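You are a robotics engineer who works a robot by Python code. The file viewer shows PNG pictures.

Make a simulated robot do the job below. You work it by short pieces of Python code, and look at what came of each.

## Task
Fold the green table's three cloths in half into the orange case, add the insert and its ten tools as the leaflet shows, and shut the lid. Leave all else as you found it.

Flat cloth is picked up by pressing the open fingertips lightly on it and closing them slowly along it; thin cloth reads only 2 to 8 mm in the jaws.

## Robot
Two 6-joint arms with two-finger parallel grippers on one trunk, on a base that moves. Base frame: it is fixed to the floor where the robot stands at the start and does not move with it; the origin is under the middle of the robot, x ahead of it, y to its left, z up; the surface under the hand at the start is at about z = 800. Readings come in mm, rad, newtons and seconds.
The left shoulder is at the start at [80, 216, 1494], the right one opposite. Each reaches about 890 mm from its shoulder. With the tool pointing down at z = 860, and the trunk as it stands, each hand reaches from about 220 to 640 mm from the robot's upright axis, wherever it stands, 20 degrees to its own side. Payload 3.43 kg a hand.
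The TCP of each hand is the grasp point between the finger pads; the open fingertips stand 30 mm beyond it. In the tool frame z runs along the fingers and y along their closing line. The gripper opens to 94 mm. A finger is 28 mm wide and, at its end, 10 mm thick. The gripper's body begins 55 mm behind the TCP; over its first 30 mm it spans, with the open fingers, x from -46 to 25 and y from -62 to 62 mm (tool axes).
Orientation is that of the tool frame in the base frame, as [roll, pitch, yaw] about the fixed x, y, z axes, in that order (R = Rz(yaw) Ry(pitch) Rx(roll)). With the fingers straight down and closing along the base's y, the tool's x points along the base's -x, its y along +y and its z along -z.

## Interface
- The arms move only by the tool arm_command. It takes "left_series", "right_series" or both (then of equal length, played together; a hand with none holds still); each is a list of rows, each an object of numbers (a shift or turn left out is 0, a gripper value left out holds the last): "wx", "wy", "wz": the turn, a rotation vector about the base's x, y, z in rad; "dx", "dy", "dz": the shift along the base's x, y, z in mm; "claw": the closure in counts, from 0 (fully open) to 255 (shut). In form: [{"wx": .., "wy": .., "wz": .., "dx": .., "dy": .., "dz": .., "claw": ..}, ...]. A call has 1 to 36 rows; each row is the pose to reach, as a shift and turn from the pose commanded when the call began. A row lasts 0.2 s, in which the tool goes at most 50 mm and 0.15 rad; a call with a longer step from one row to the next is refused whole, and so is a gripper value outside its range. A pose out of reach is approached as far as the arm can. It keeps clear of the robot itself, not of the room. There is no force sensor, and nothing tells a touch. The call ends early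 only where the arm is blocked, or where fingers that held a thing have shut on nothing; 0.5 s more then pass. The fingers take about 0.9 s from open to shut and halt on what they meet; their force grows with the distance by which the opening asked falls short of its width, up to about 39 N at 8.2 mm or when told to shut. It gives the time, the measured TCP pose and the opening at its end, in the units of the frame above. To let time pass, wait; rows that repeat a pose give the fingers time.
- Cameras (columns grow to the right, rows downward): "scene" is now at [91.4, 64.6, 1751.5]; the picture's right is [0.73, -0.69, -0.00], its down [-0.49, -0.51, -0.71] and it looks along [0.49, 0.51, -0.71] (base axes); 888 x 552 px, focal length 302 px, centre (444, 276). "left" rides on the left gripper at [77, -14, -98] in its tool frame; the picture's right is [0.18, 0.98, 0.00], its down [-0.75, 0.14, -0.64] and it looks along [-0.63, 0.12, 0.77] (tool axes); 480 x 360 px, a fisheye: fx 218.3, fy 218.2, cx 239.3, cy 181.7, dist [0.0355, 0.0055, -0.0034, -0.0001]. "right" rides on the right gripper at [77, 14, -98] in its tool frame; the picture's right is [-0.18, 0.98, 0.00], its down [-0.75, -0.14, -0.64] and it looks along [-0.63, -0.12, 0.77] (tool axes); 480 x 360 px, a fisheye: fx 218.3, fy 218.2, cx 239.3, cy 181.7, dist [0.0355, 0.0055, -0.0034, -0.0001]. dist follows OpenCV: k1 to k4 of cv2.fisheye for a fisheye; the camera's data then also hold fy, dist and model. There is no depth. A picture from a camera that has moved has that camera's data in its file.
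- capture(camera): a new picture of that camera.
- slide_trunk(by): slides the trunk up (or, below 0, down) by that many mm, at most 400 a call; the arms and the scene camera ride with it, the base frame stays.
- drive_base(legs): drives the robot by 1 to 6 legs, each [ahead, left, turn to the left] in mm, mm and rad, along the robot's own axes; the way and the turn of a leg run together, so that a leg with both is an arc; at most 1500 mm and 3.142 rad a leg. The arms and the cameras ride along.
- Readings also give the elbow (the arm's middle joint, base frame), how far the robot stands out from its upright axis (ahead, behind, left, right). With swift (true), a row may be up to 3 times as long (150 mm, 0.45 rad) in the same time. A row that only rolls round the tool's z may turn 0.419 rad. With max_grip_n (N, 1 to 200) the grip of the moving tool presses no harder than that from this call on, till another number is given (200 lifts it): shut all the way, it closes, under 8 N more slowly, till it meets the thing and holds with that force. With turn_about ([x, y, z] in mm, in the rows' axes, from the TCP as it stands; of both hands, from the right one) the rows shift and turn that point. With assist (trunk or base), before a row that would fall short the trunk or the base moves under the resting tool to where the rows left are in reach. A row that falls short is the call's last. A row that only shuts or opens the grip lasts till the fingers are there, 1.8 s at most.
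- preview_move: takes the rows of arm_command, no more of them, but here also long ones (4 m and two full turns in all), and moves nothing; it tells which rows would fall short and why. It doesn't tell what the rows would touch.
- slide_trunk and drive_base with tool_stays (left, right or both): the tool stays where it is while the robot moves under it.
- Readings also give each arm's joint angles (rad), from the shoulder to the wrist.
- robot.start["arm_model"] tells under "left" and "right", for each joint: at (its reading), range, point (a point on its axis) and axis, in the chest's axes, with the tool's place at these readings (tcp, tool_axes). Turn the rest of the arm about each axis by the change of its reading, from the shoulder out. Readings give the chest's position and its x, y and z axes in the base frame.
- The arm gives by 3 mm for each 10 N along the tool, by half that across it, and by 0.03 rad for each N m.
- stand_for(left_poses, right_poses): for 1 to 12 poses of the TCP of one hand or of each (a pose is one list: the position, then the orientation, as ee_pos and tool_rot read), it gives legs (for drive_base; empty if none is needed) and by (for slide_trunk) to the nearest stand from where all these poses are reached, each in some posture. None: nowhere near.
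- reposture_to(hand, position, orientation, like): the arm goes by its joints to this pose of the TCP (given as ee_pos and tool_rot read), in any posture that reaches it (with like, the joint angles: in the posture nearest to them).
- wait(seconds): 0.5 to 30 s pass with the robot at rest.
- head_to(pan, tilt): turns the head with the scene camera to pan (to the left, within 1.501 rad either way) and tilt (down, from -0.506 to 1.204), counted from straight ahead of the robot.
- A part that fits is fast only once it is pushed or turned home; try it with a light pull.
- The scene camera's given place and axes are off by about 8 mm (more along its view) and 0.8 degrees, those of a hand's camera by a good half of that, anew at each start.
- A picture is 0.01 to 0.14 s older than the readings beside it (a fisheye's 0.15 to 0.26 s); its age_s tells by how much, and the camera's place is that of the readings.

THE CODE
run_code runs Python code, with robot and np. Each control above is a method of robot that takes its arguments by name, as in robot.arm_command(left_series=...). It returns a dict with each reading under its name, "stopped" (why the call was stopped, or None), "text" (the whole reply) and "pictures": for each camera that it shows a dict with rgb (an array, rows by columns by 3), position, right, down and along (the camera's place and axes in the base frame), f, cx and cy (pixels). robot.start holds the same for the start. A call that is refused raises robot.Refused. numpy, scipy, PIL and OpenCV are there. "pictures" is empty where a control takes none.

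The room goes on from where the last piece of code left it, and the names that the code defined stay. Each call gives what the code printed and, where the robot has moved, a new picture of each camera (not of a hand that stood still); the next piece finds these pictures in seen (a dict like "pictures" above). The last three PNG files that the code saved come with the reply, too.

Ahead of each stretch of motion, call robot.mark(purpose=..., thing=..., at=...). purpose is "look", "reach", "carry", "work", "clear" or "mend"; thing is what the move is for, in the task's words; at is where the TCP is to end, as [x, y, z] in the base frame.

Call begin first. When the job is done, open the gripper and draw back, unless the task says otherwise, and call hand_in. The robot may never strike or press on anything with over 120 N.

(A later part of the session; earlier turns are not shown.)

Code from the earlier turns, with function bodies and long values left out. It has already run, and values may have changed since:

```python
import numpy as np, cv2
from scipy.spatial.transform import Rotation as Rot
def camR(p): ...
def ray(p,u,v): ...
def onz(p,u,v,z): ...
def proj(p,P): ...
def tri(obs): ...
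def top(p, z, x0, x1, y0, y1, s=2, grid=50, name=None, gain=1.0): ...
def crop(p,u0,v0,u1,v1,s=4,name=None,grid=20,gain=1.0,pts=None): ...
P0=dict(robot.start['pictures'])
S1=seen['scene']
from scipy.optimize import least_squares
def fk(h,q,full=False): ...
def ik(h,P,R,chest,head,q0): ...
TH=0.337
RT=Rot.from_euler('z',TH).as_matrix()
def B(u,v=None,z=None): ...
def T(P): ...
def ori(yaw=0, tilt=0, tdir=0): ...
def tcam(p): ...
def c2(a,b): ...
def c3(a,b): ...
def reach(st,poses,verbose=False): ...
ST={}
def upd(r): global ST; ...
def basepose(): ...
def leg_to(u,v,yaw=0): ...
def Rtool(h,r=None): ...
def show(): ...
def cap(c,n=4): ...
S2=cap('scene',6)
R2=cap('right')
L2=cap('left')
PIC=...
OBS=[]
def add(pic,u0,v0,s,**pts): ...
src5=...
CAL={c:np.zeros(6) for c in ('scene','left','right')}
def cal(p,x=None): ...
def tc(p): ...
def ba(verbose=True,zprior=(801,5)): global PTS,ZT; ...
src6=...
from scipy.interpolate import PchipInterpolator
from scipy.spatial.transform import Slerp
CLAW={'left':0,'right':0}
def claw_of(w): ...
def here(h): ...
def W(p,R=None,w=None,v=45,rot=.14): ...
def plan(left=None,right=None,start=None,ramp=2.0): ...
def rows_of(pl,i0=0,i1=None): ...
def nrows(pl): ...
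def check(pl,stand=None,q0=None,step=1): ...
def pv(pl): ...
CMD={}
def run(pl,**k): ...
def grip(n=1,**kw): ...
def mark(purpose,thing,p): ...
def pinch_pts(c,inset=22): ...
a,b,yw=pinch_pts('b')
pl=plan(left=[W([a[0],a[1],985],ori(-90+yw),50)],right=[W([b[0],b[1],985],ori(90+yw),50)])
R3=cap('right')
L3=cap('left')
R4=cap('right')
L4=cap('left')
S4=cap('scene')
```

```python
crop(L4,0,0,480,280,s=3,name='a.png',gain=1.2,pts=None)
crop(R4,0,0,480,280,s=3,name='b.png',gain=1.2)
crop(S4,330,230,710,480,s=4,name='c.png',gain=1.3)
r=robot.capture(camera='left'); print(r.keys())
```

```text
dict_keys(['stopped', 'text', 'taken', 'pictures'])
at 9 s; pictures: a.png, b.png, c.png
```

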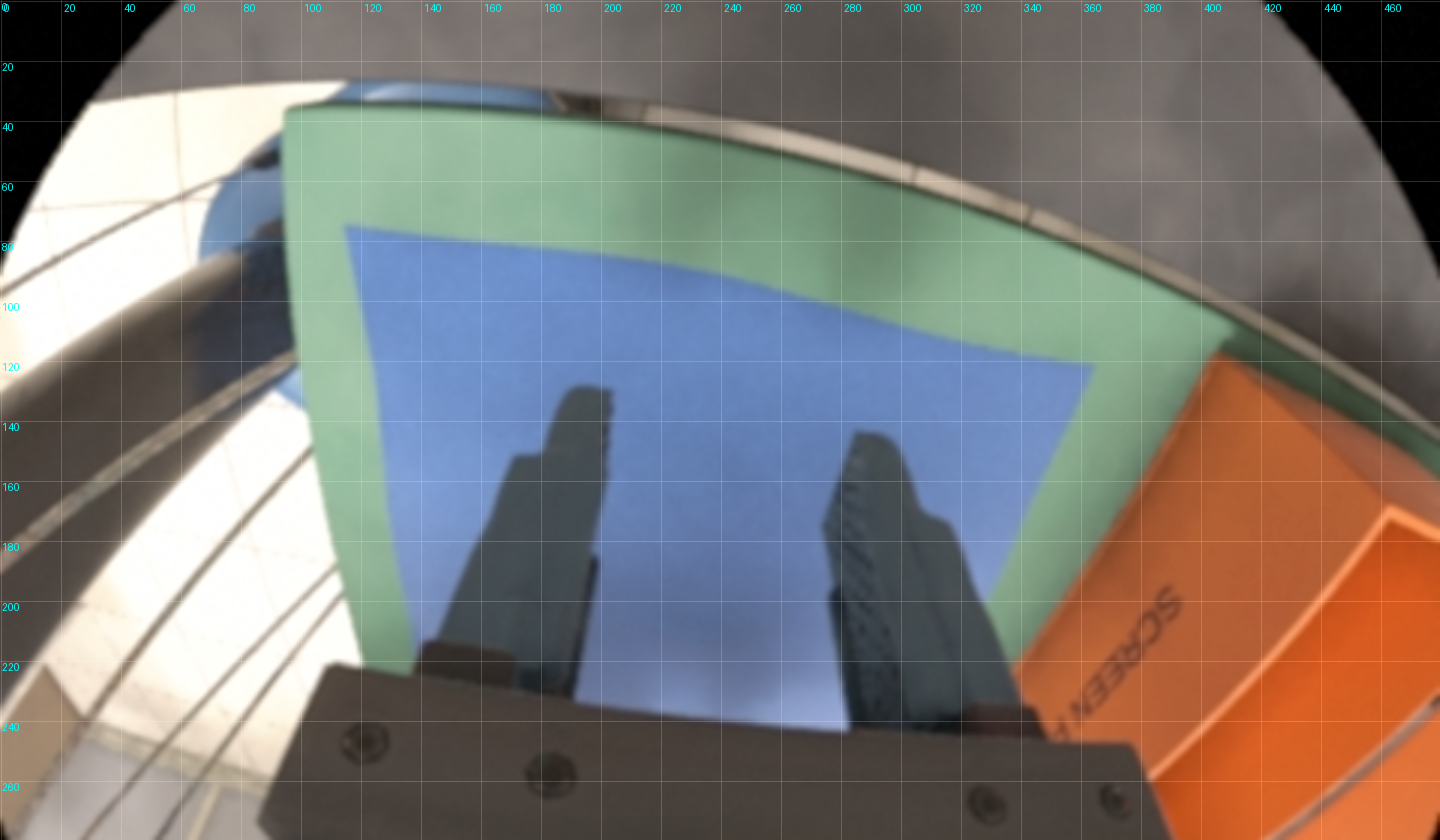

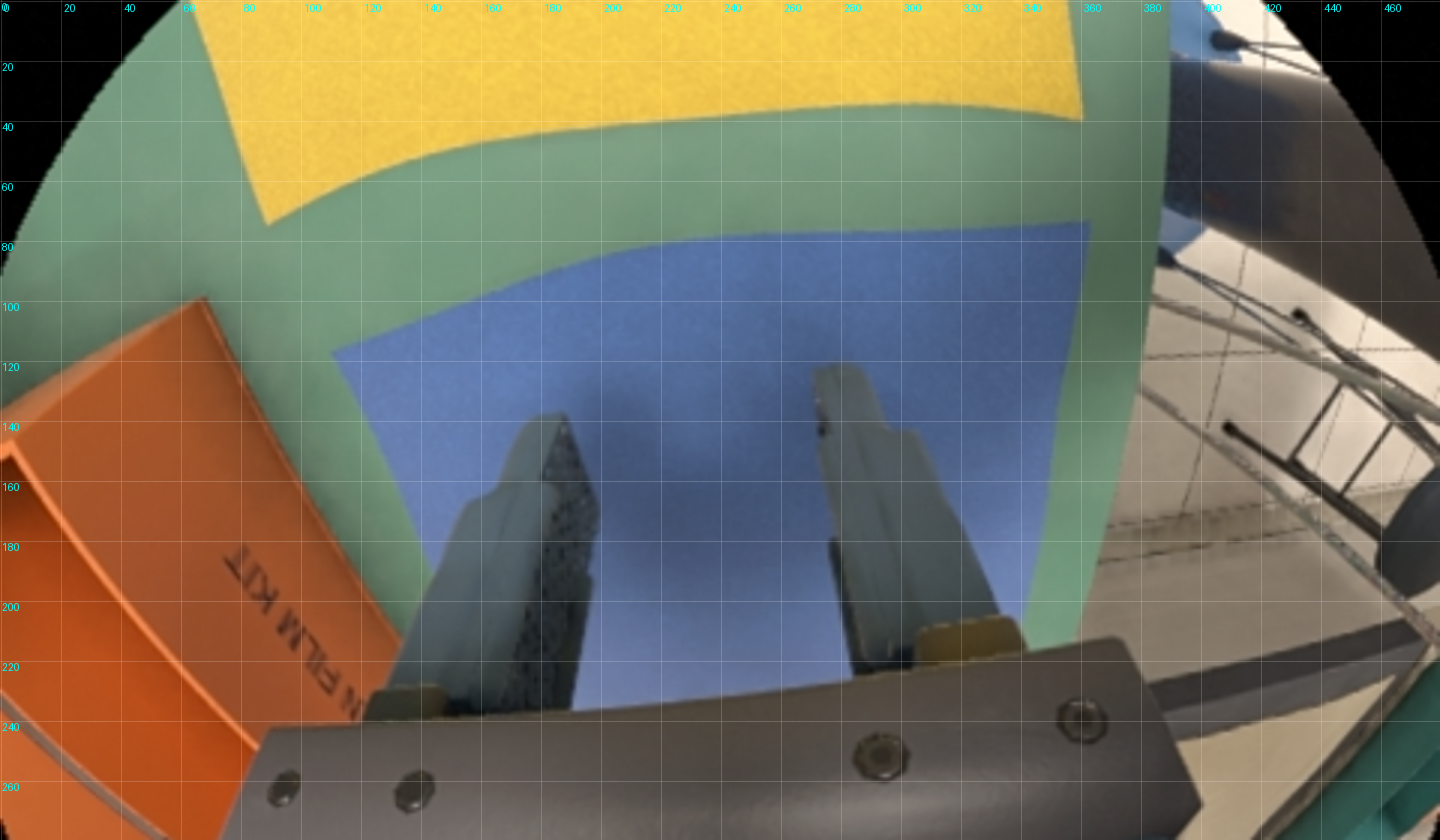

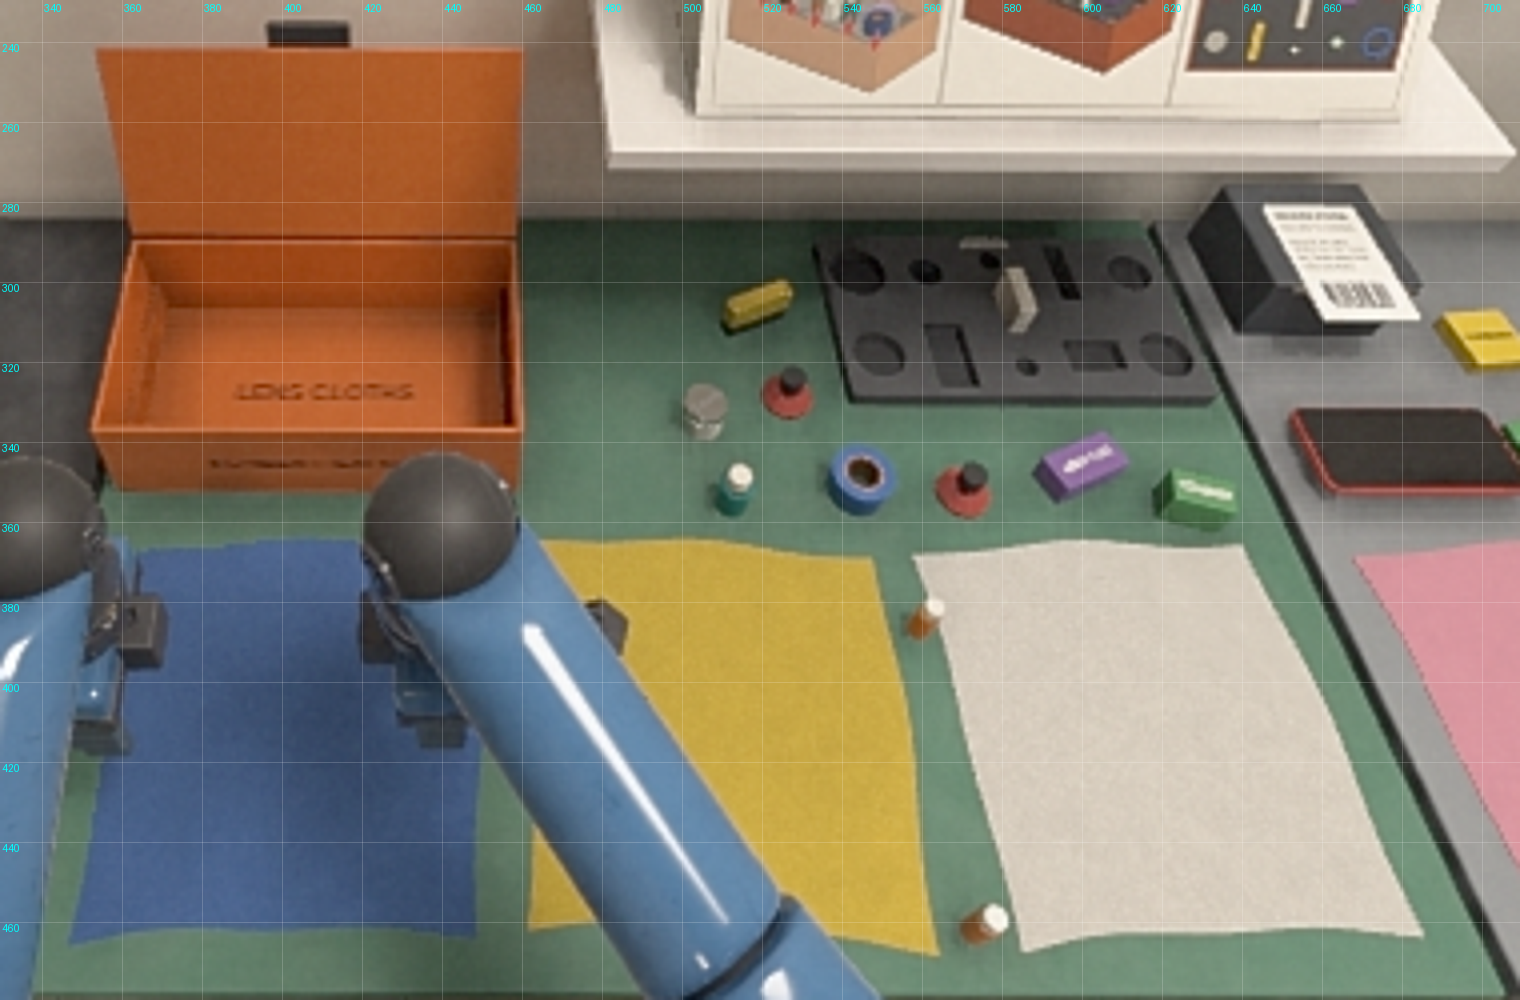

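```python
PIC.update(L3=L3,R3=R3,L4=L4,R4=R4,S4=S4)
OBS=[o for o in OBS if not(o[0]=='kFLb' and o[1] in('R2','S1'))]
add('L3',0,0,3,c_bNL=(439,181),c_bFL=(1008,290),kFLb=(1111,277),kFLt=(1227,365),kBLt=(1427,470),c_yFL=(829,701),c_tNL=(395,93))
add('R3',0,0,3,c_bFR=(418,275),c_bNR=(995,174),c_yFL=(375,177),c_yNL=(983,99),kFRb=(316,231),kFRt=(187,307))
add('L4',0,0,3,c_bNL=(343,225),c_bFL=(1096,366),kFLb=(1216,351),kFLt=(1388,504),c_tNL=(286,108))
add('R4',0,0,3,c_bFR=(329,352),c_bNR=(1091,220),c_yFL=(267,227),c_yNL=(1084,121),kFRb=(205,295),kFRt=(13,438))
OBS=[o for o in OBS if o[0]!='c_tNL']
add('S4',330,230,4,c_bNL=(69,943),c_bNR=(476,937),c_yNL=(528,930),c_yNR=(940,956),c_yFR=(874,559),c_wFL=(912,555),c_wFR=(1244,545),c_wNL=(1022,952),c_wNR=(1425,937),kFLt=(91,431),kFRt=(524,431),kBLt=(131,239),kBRt=(518,238),kFLb=(111,491),lidL=(96,49),lidR=(524,49),shelf=(609,152),teal=(740,475),vial1=(995,917),vial2=(935,607),tape=(864,472),cup1=(793,376),cup2=(974,472),iFL=(850,398),iFR=(1219,398))
ba()
a,b,yw=pinch_pts('b'); print(a,b,yw)
```

```text
scene [ 7.73  1.3  -4.25  8.59 -1.46  1.57] sd [1.59 2.55 2.23 2.31 1.54 1.39]
left [-2.13 -1.4   1.47 -1.33  0.26 -3.66] sd [0.73 1.66 1.87 2.46 1.7  1.46]
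right [ 3.25  1.39  4.58  5.55 -6.65 -3.57] sd [0.7  1.6  1.9  2.45 1.65 1.35]
cloth z 804.4091824817217 2.361324280499919
L0 rms 0.41 []
L2 rms 0.37 []
L3 rms 0.3 []
L4 rms 0.21 []
R0 rms 0.25 []
R2 rms 0.29 []
R3 rms 0.18 []
R4 rms 0.3 []
S0 rms 0.32 []
S1 rms 0.32 []
S2 rms 0.31 []
S4 rms 0.28 [('kFLb', array([1.1, 0. ]))]
c_bFL [714.6 434.5 804.4]
c_bFR [718.8 184.8 804.4]
c_bNL [463.1 431.7 804.2]
c_bNR [467.  183.3 804.4]
c_wFL [ 712.5 -142.5  804.5]
c_wFR [ 720.  -391.2  804.3]
c_wNL [ 460.4 -147.9  804.5]
c_wNR [ 469.2 -397.6  804.3]
c_yFL [722.8 136.5 804.5]
c_yFR [ 709.3 -112.8  804.3]
c_yNL [470.9 151.7 804.7]
c_yNR [458.4 -97.3 804.3]
cup1 [843.5 -69.6 841.2]
cup2 [ 761.  -192.3  836.5]
iFL [ 838.  -119.2  818.5]
iFR [ 813.1 -383.3  861.9]
kBLt [932.5 457.2 900.7]
kBRt [929.4 149.4 902.3]
kFLb [759.4 457.5 808.4]
kFLt [761.8 455.9 898.2]
kFRb [762.3 149.7 803.3]
kFRt [761.  149.5 898.6]
lidL [ 973.5  456.2 1068.9]
lidR [ 969.1  149.1 1072.7]
shelf [ 807.7  107.7 1143.1]
tape [ 765.2 -111.6  830.5]
teal [752.9 -12.9 850.1]
vial1 [ 471.9 -121.2  844.6]
vial2 [ 656.8 -133.1  844.7]
[589.21 411.11 804.34] [592.54 206.07 804.42] 0.9306622763781721
at 9 s; pictures: none, as the robot has not moved
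```

```python
def tool_cam(p,h):
    q=cal(p); R=Rtool(h); o=np.array(ST[h+'_ee_pos'])
    q['position']=R.T@(q['position']-o)
    for k in ('right','down','along'): q[k]=R.T@q[k]
    return q
for h,p,obs in (('left',L4,[(613,389,-25.5),(856,431,25.5),(514,377,-46.9),(942,450,46.9)]),('right',R4,[(565,413,-25.5),(814,369,25.5),(475,432,-46.9),(917,355,46.9)])):
    q=tool_cam(p,h)
    def f(x): return np.concatenate([proj(q,[x[0],y+np.sign(y)*x[2]+x[3],x[1]])-[a/3-.5,b/3-.5] for a,b,y in obs])
    s=least_squares(f,[8,30,0,0]); print(h,s.x,s.fun)
mark('reach','blue cloth',[a[0],a[1],830])
pl=plan(left=[W([a[0],a[1],845],ori(-90+yw),v=30),W([a[0],a[1],830],v=8)],right=[W([b[0],b[1],845],ori(90+yw),v=30),W([b[0],b[1],830],v=8)])
run(pl); show()
```

```text
left [11.53 28.05  1.25  0.17] [-0.15  0.52 -0.07 -0.09  0.06  0.2   0.23 -0.68]
right [14.71 24.91  0.74  1.27] [-0.04 -0.09 -0.02  0.03  0.02  0.    0.03  0.06]
t 11.5 stopped None stand [ 220.25  203.73 1408.8 ] yaw 0.1 head [0.0, 0.852]
left [588.96 411.08 831.3 ] x [-0.01  1.   -0.  ] z [ 0. -0. -1.] w 49.6 q [-0.031, -0.187, 0.0, 1.843, 0.002, -1.655, -1.527]
right [592.47 206.09 831.  ] x [ 0.02 -1.    0.  ] z [-0. -0. -1.] w 49.6 q [-0.641, 0.021, 0.0, 1.63, -0.002, -1.653, -0.949]
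at 12 s; pictures: scene, right, left
```

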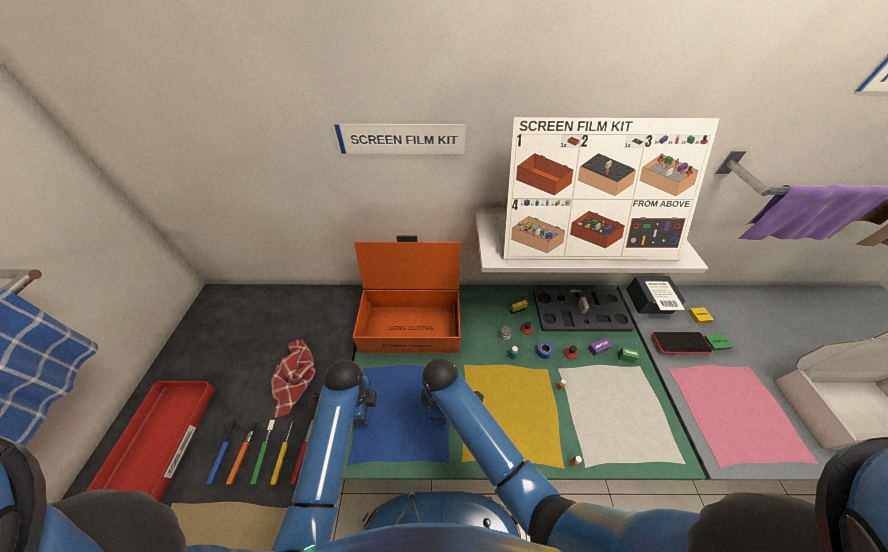

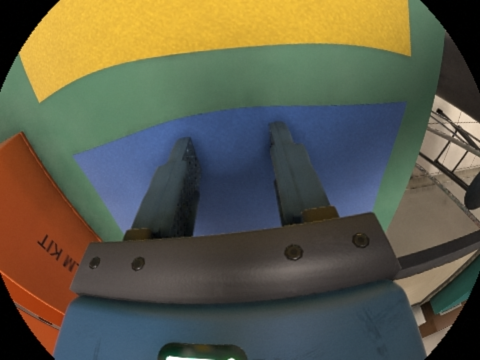

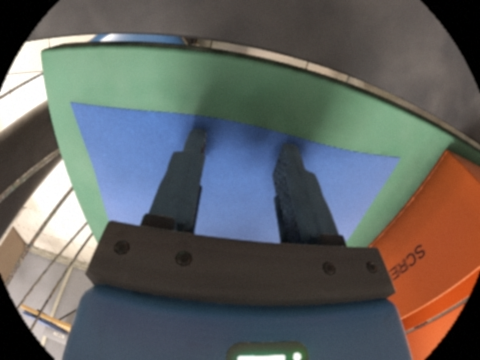

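```python
def pinch(dz=-1.5,n=10,hands=('left','right')):
    k={}
    for h in hands:
        c0=CLAW[h]; k[h+'_series']=[dict(dz=dz,claw=c0)]+[dict(dz=dz,claw=int(round(c0+(255-c0)*(i+1)/n))) for i in range(n)]; CLAW[h]=255
    return upd(robot.arm_command(**k))
mark('work','blue cloth',[a[0],a[1],829])
pinch(); show()
```

```text
t 16.1 stopped None stand [ 220.07  203.8  1408.7 ] yaw 0.1 head [0.0, 0.852]
left [589.77 410.69 831.2 ] x [-0.02  1.    0.  ] z [ 0.01  0.   -1.  ] w 2.0 q [-0.035, -0.187, 0.0, 1.843, -0.002, -1.649, -1.522]
right [592.19 206.19 831.  ] x [ 0.02 -1.   -0.  ] z [ 0.  0. -1.] w 2.0 q [-0.641, 0.019, 0.0, 1.632, 0.0, -1.649, -0.948]
at 16 s; pictures: scene, right, left
```

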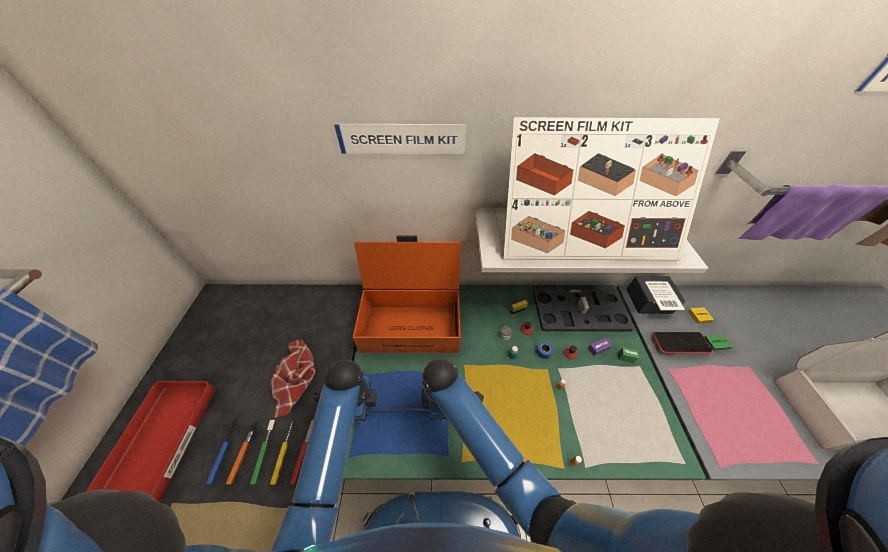

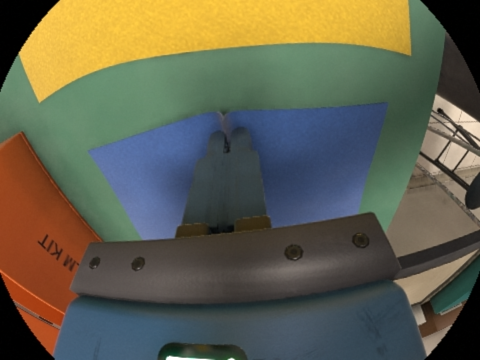

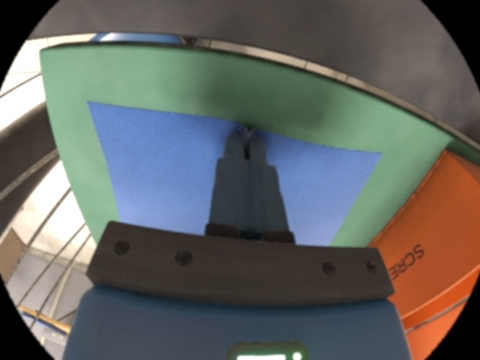

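```python
ba(verbose=False,zprior=(801,.3))
for n in PTS:
    if not n.startswith('c_') or n[2] in 'yw': print(n,PTS[n].round(1))
L5=cap('left');R5=cap('right');S5=cap('scene')
top(tc(L5),801,440,740,330,480,s=3,grid=20,name='a.png',gain=1.3)
top(tc(R5),801,440,740,130,280,s=3,grid=20,name='b.png',gain=1.3)
top(tc(S5),801,420,1020,100,500,s=2,grid=20,name='c.png',gain=1.3)
```

```text
scene [ 7.77  3.08 -1.81  8.96 -1.43  1.47] sd [1.59 2.25 1.44 2.32 1.54 1.39]
left [-2.1  -3.44  3.96 -1.58  0.2  -3.66] sd [0.73 0.9  0.69 2.47 1.7  1.47]
right [ 3.25 -0.61  7.14  5.29 -6.62 -3.63] sd [0.7  0.77 0.67 2.43 1.65 1.35]
cloth z 801.0533906498468 0.30005589621536166
L0 rms 0.41 []
L2 rms 0.36 []
L3 rms 0.3 []
L4 rms 0.21 []
R0 rms 0.25 []
R2 rms 0.29 []
R3 rms 0.19 []
R4 rms 0.31 []
S0 rms 0.32 []
S1 rms 0.32 []
S2 rms 0.31 []
S4 rms 0.28 [('kFLb', array([1.1, 0. ]))]
c_wFL [ 712.5 -142.5  801.2]
c_wFR [ 720.  -391.3  801. ]
c_wNL [ 460.4 -147.9  801.1]
c_wNR [ 469.1 -397.7  801. ]
c_yFL [722.9 136.6 801.1]
c_yFR [ 709.3 -112.8  801. ]
c_yNL [470.9 151.8 801.3]
c_yNR [458.4 -97.3 800.9]
cup1 [843.6 -69.6 837.8]
cup2 [ 761.  -192.3  833.2]
iFL [ 838.  -119.2  815.2]
iFR [ 813.3 -383.5  858.4]
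kBLt [932.6 457.3 897.5]
kBRt [929.5 149.4 898.9]
kFLb [759.4 457.6 805.2]
kFLt [761.8 455.9 895. ]
kFRb [762.4 149.7 800. ]
kFRt [761.1 149.5 895.3]
lidL [ 973.8  456.3 1065.4]
lidR [ 969.3  149.1 1069.3]
shelf [ 807.8  107.7 1139.7]
tape [ 765.3 -111.6  827.2]
teal [752.9 -12.9 846.7]
vial1 [ 471.9 -121.2  841.4]
vial2 [ 656.8 -133.2  841.4]
at 16 s; pictures: a.png, b.png, c.png
```

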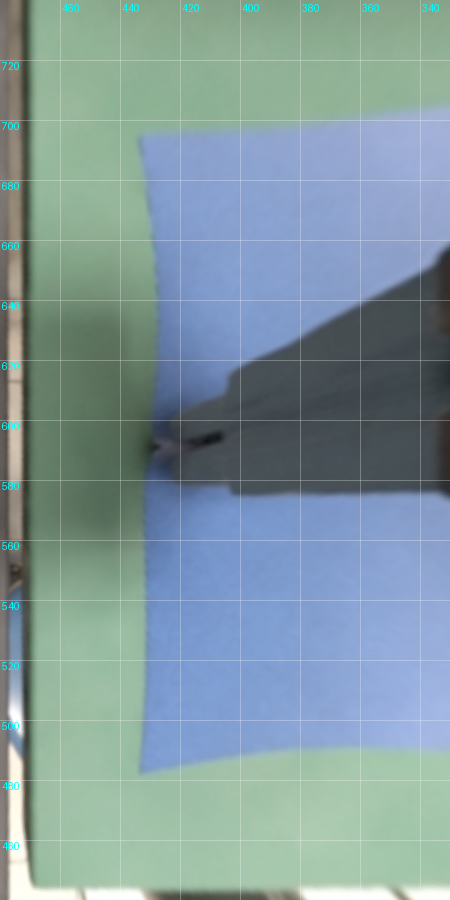

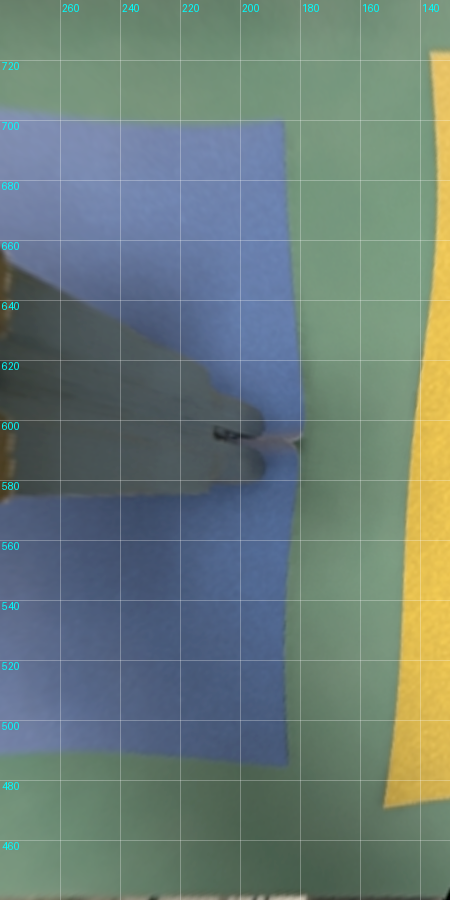

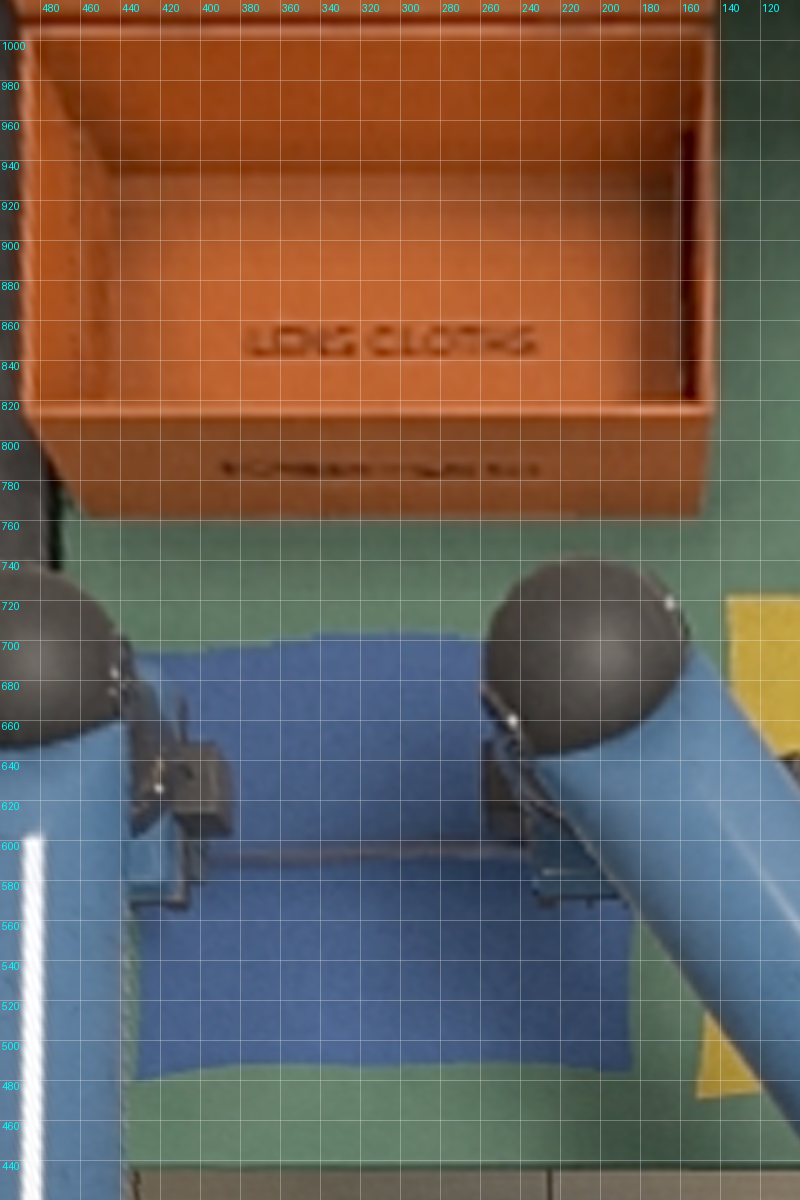

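```python
def tip(p,R,**k): return W(np.array(p,float)-30*T(R[:,2]),R,**k)
VC=303.5
def both(pts,half,**k):
    # pts: (u,v centre,z of the fingertips,tilt,yaw,speed)
    L=[];Rr=[]
    for q in pts:
        u,v,z,t,y,sp=q[:6]; w=q[6] if len(q)>6 else None
        d=half*np.array([-np.sin(np.radians(y)),np.cos(np.radians(y)),0])
        L.append(tip(np.array([u,v,z])+d,ori(-90+y,t),v=sp,w=w)); Rr.append(tip(np.array([u,v,z])-d,ori(90+y,t),v=sp,w=w))
    return plan(left=L,right=Rr,**k)
m=(here('left')+here('right'))/2; half=np.linalg.norm(here('left')-here('right'))/2; print(m,half)
pl=both([(m[0],m[1],915,4,.7,25),(650,306,1000,20,0,35),(760,VC,1016,22,0,35),(890,VC,1000,18,0,30)],half)
check(pl); pv(pl)
```

```text
[590.98 308.44 831.1 ] 102.25811703723087
left rows 18 max err 0.0 at 7 qmin [-0.04 -0.2   0.    1.49 -0.02 -1.97 -1.55] qmax [-0.03  0.54  0.    2.36 -0.   -1.67 -1.52]
right rows 18 max err 0.0 at 8 qmin [-0.69  0.01  0.    1.29 -0.23 -2.   -1.21] qmax [-0.39  0.65  0.    2.14 -0.   -1.65 -0.93]
every row is in reach
at 16 s; pictures: scene
```

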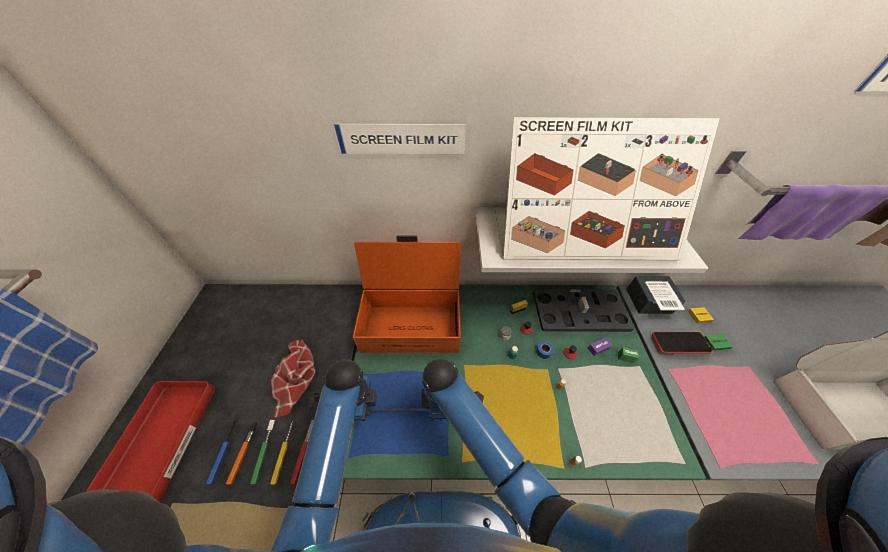

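```python
def pressed(z):
    return {h:(np.r_[here(h)[:2],z],Rtool(h)) for h in ('left','right')}
pl=both([(m[0],m[1],915,5,.7,25),(650,306,1000,23,0,35),(760,VC,1016,24,0,35),(890,VC,990,18,0,30)],half,start=pressed(828.5))
check(pl)
mark('carry','blue cloth',[880,VC+half,1018])
run(pl); show()
L6=cap('left');R6=cap('right');S6=cap('scene')
crop(L6,60,0,420,260,s=3,name='a.png',gain=1.2)
crop(R6,60,0,420,260,s=3,name='b.png',gain=1.2)
```

```text
left rows 18 max err 0.0 at 5 qmin [-0.04 -0.21  0.    1.48 -0.02 -1.93 -1.55] qmax [-0.03  0.53  0.    2.38 -0.   -1.66 -1.52]
right rows 18 max err 0.0 at 8 qmin [-0.7   0.01  0.    1.27 -0.27 -1.96 -1.2 ] qmax [-0.39  0.65  0.    2.16 -0.   -1.62 -0.93]
t 20.2 stopped None stand [ 213.97  204.55 1408.7 ] yaw 0.1 head [0.0, 0.852]
left [ 874.47  406.41 1020.8 ] x [ 0.01  1.   -0.  ] z [ 0.31 -0.01 -0.95] w 2.0 q [-0.026, 0.524, 0.0, 1.48, -0.002, -1.695, -1.555]
right [ 869.52  202.05 1023.6 ] x [-0.09 -1.    0.01] z [ 0.39 -0.04 -0.92] w 2.0 q [-0.421, 0.592, 0.0, 1.351, -0.199, -1.597, -1.096]
at 23 s; pictures: scene, right, left, a.png, b.png
```

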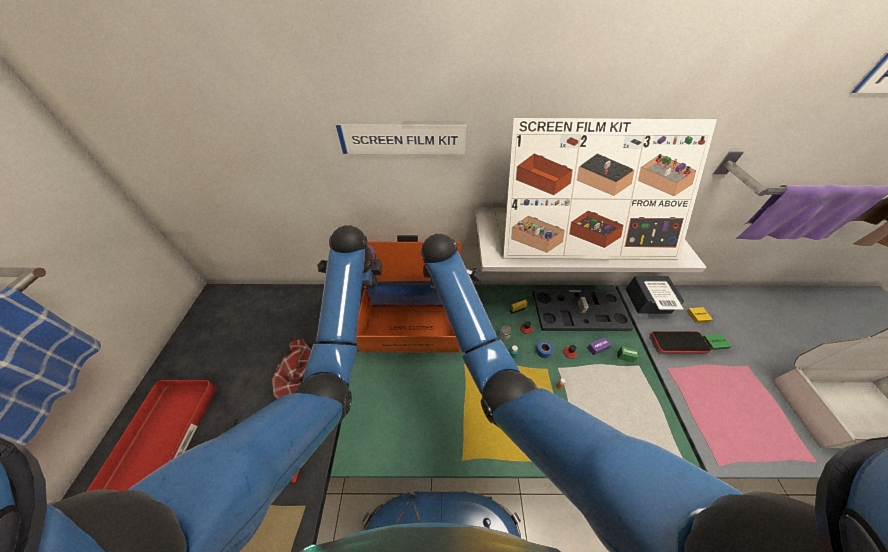

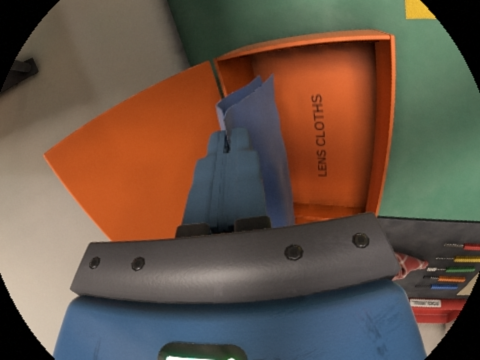

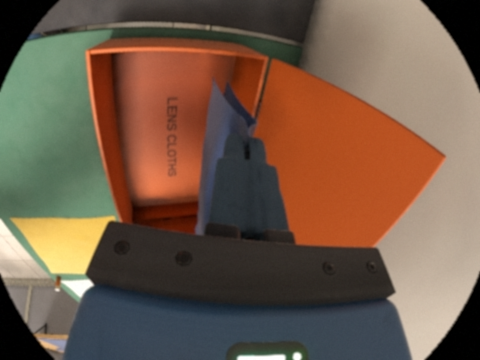

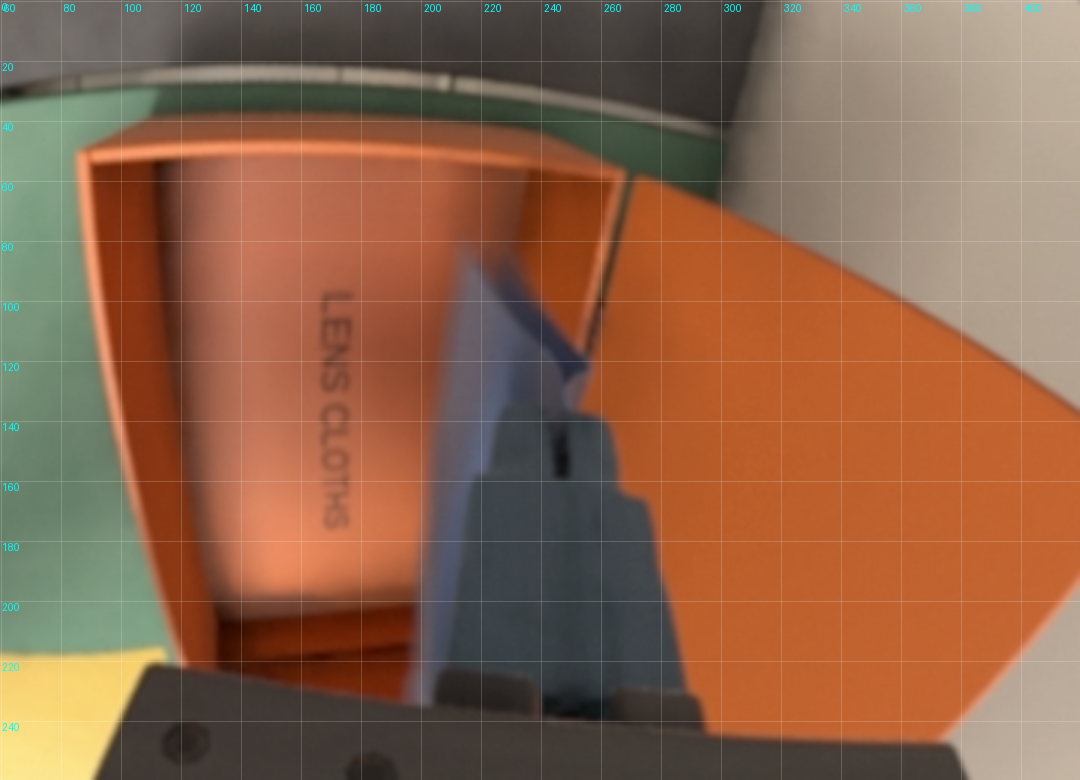

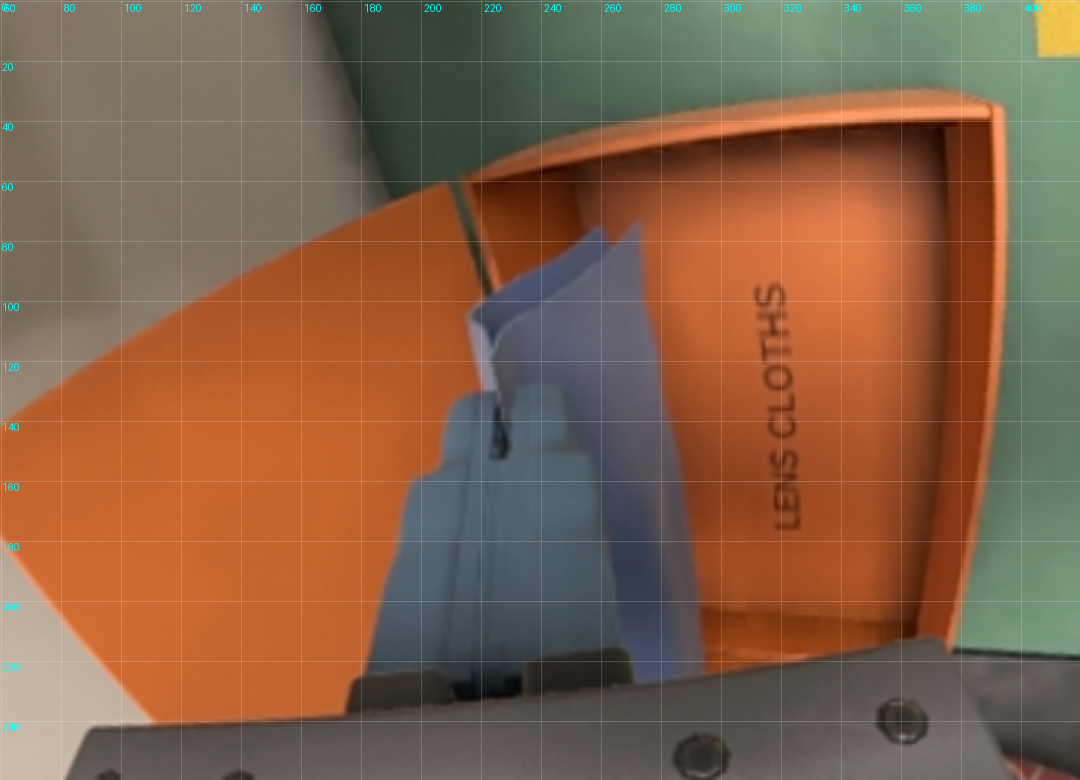

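```python
crop(S6,400,200,560,340,s=7,name='a.png',gain=1.3)
crop(S5,400,200,560,340,s=7,name='b.png',gain=1.3)
print(T(cal(R6)['position']),T(cal(L6)['position']))
print(ST['text'])
```

```text
[ 810.48  135.38 1102.71] [ 831.45  482.72 1104.87]
t: 20.2
left_ee_pos: [690.9, 672.7, 1020.8]
left_tool_rot: [2.828, 0.004, 1.899]
left_width: 2.0
left_joint angles: [-0.026, 0.524, 0.0, 1.48, -0.002, -1.695, -1.555]
left_elbow: [347.0, 561.0, 1113.0]
right_ee_pos: [753.8, 478.2, 1023.6]
right_tool_rot: [-2.74, -0.009, -1.328]
right_width: 2.0
right_joint angles: [-0.421, 0.592, 0.0, 1.351, -0.199, -1.597, -1.096]
right_elbow: [457.0, 249.0, 1129.0]
left joints allow a turn about the tool's z of: [1.396, -4.538]
right joints allow a turn about the tool's z of: [4.189, -1.745]
trunk travel left (down, up): [-740.0, 100.0]
robot x, y, heading: [145.3, 266.5, 0.341]
stands out: [680.0, 380.0, 370.0, 340.0]
chest position: [134.3, 263.8, 1408.7]
chest axes: [[0.9432, 0.3323, 0.005], [-0.3323, 0.9432, -0.0004], [-0.0048, -0.0013, 1.0]]
head pan, tilt: [0.0, 0.852]
at 23 s; pictures: a.png, b.png
```

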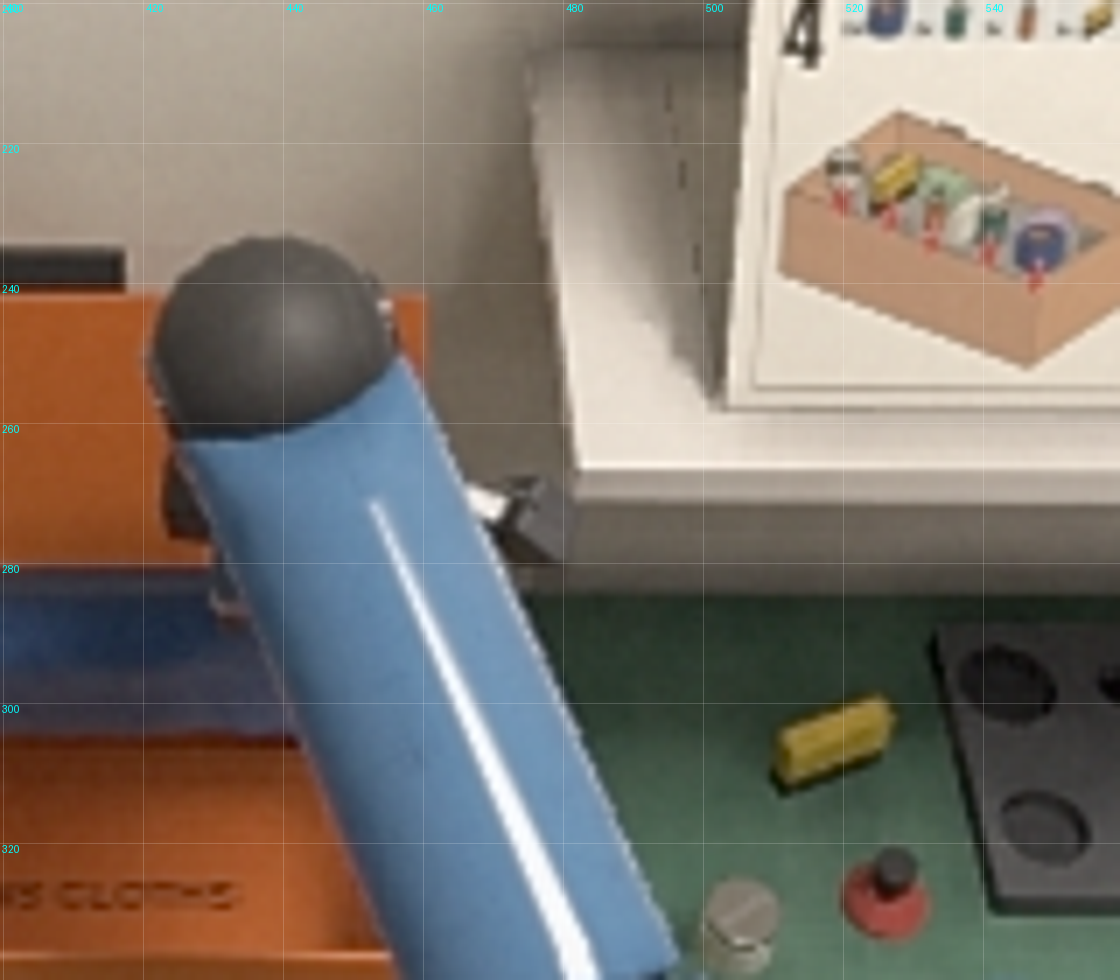

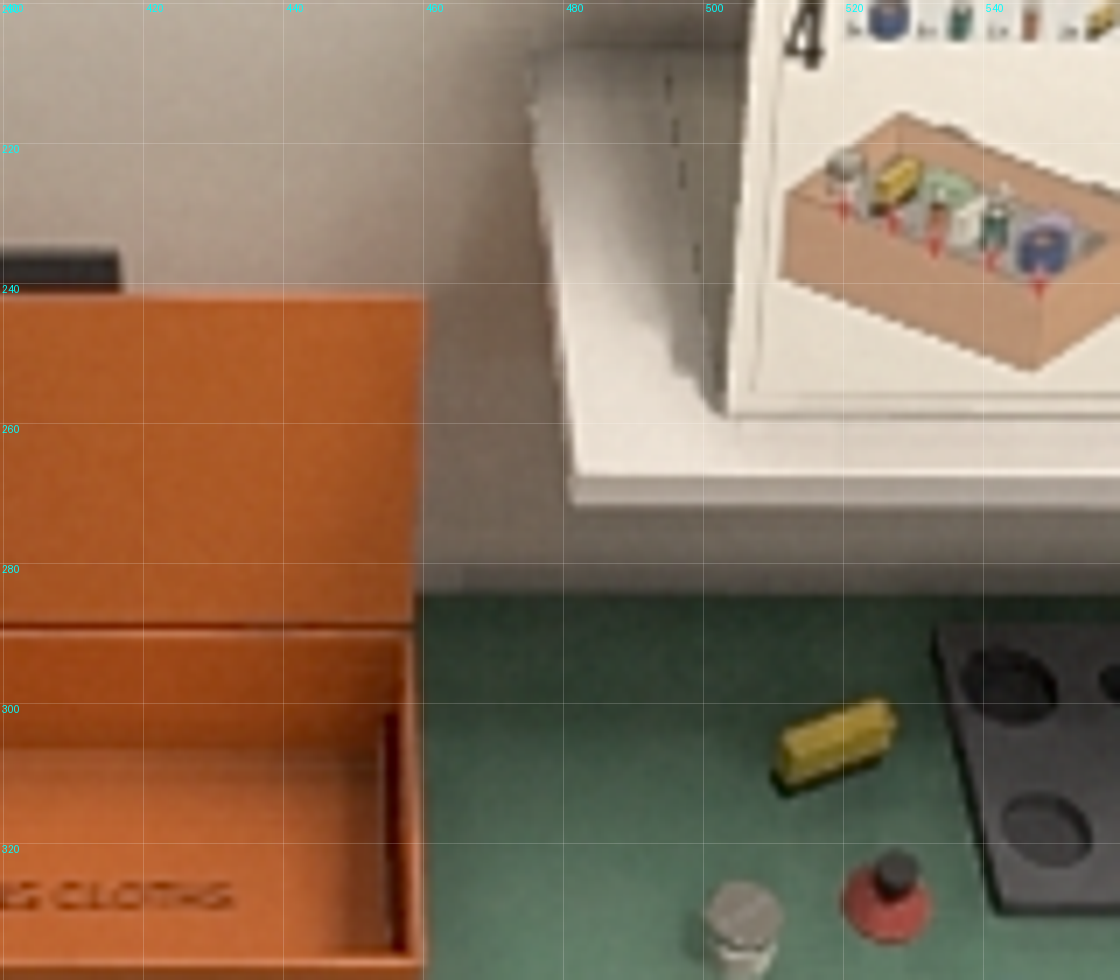

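```python
pl=both([(862,VC+1,984,18,0,18),(864,VC+1,952,17,0,22),(912,VC,922,16,0,25)],half,start=dict(CMD))
check(pl)
mark('mend','blue cloth',[904,VC+half,951])
run(pl); show()
L7=cap('left');R7=cap('right');S7=cap('scene')
crop(L7,60,0,420,260,s=3,name='a.png',gain=1.2)
crop(R7,60,0,420,260,s=3,name='b.png',gain=1.2)
```

```text
left rows 8 max err 0.0 at 1 qmin [-0.03  0.45  0.    1.14 -0.01 -1.7  -1.55] qmax [-0.03  0.6   0.    1.55 -0.01 -1.46 -1.55]
right rows 8 max err 0.0 at 1 qmin [-0.4   0.58  0.    0.88 -0.12 -1.64 -1.21] qmax [-0.36  0.75  0.    1.35 -0.1  -1.36 -1.18]
t 24.6 stopped None stand [ 220.71  204.42 1408.7 ] yaw 0.11 head [0.0, 0.85]
left [902.49 406.24 950.1 ] x [ 0.01  1.   -0.01] z [ 0.27 -0.01 -0.96] w 2.0 q [-0.024, 0.572, 0.0, 1.187, 0.0, -1.482, -1.555]
right [903.18 200.75 950.3 ] x [ 0. -1.  0.] z [ 0.27  0.   -0.96] w 2.0 q [-0.368, 0.719, 0.0, 0.927, -0.098, -1.391, -1.197]
at 26 s; pictures: scene, right, left, a.png, b.png
```

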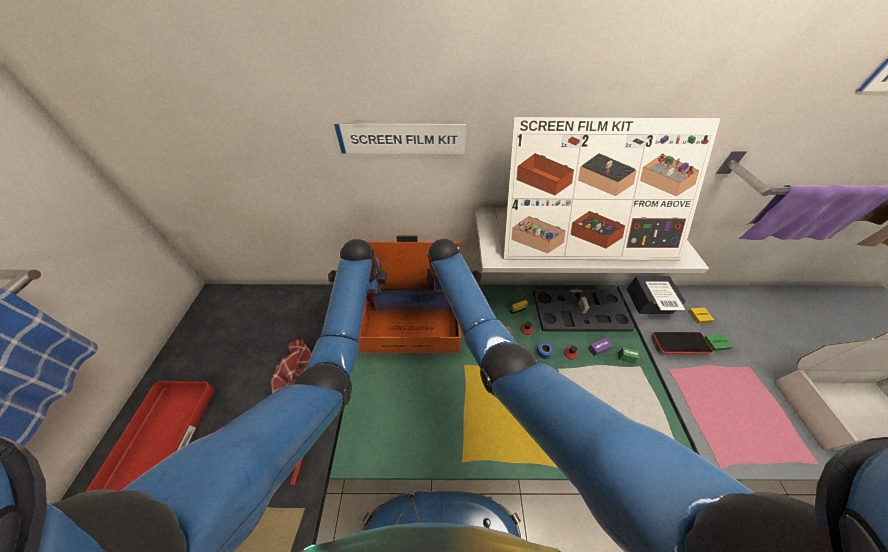

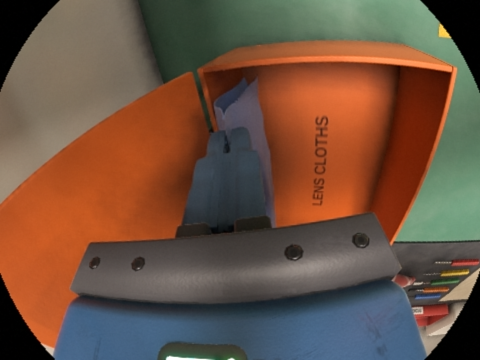

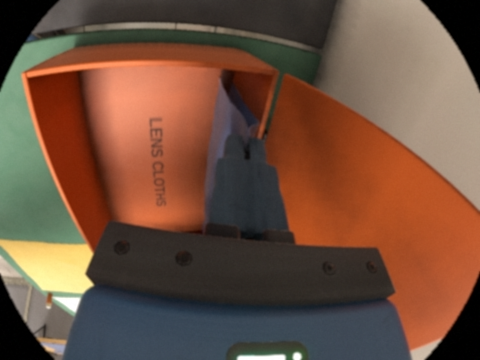

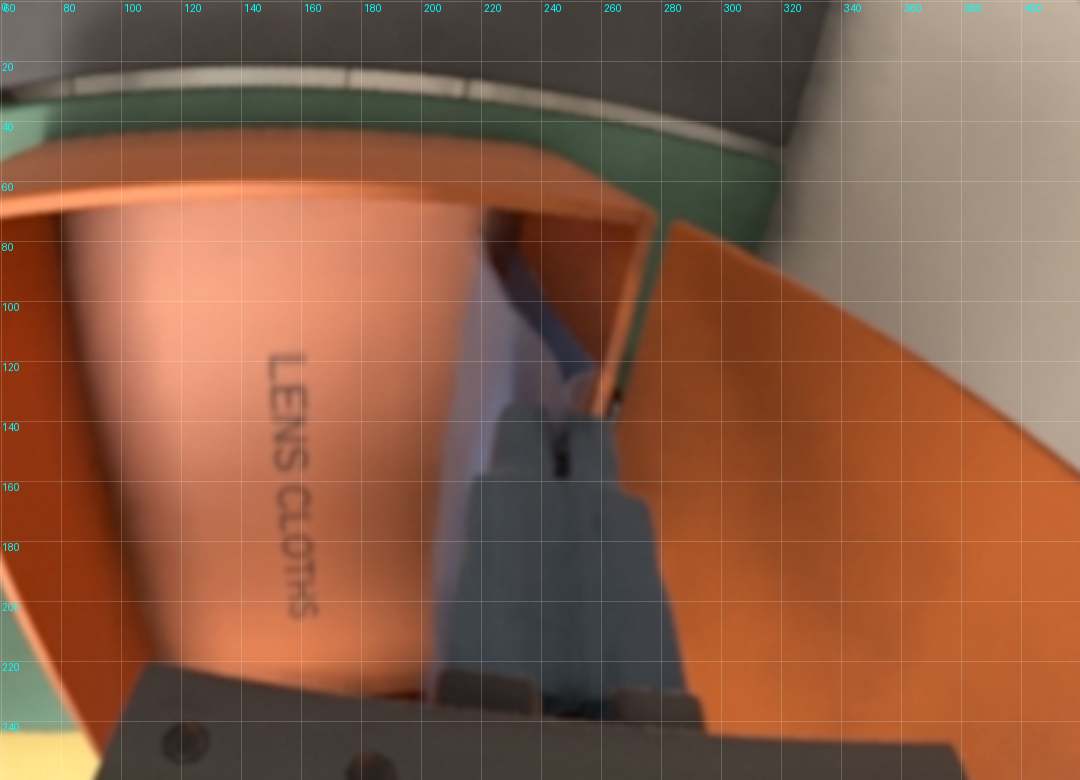

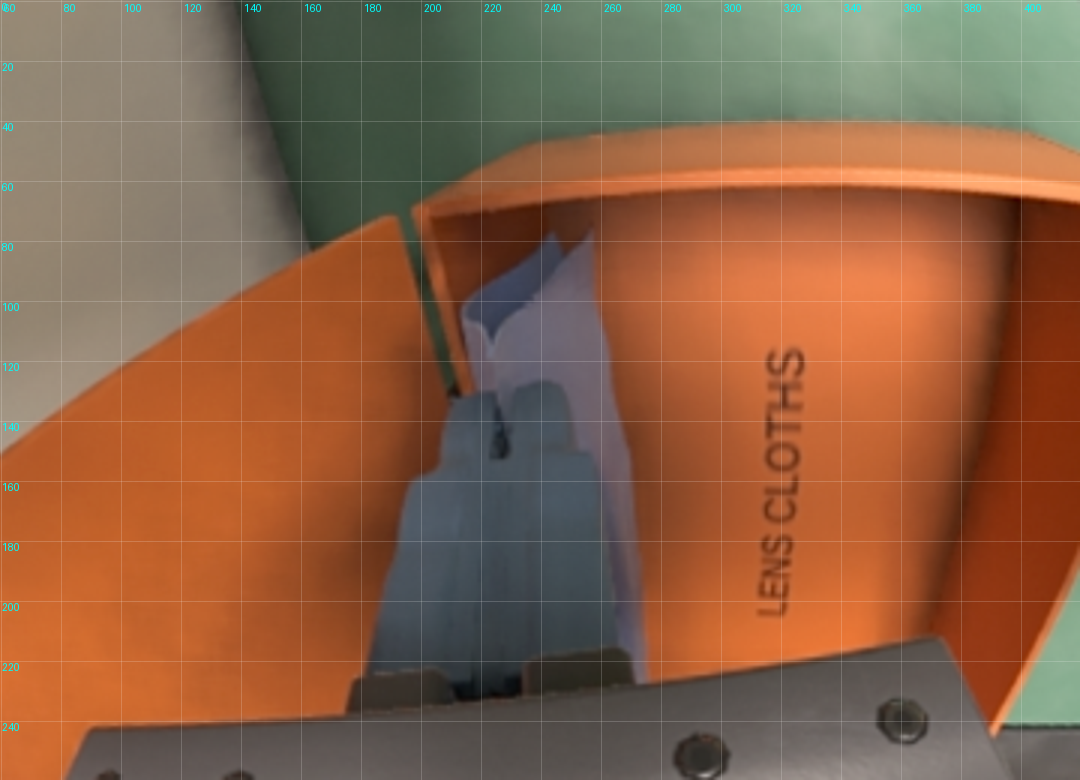

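```python
pl=both([(906,VC,909,15,0,15),(888,VC,899,13,0,15),(848,VC,861,6,0,18),(808,VC,820,0,0,15)],half)
check(pl)
mark('work','blue cloth',[808,VC+half,850])
run(pl); show()
L8=cap('left');R8=cap('right');S8=cap('scene')
crop(L8,100,0,460,260,s=3,name='a.png',gain=1.2)
crop(R8,20,0,380,260,s=3,name='b.png',gain=1.2)
crop(S8,340,240,500,370,s=7,name='c.png',gain=1.3)
```

```text
left rows 11 max err 0.0 at 2 qmin [-0.03  0.45  0.    1.1  -0.01 -1.55 -1.55] qmax [-0.03  0.57  0.    1.19  0.   -1.47 -1.54]
right rows 11 max err 0.0 at 0 qmin [-0.39  0.62  0.    0.81 -0.1  -1.44 -1.2 ] qmax [-0.37  0.72  0.    0.94  0.   -1.37 -1.17]
t 28.2 stopped None stand [ 221.24  204.13 1408.7 ] yaw 0.1 head [0.0, 0.852]
left [808.4  405.93 849.8 ] x [ 0.  1. -0.] z [-0.  0. -1.] w 2.0 q [-0.03, 0.452, 0.0, 1.096, 0.0, -1.552, -1.545]
right [808.57 201.37 849.3 ] x [ 0. -1.  0.] z [ 0. -0. -1.] w 2.0 q [-0.396, 0.618, 0.0, 0.813, -0.002, -1.433, -1.175]
at 28 s; pictures: scene, right, left, a.png, b.png, c.png
```

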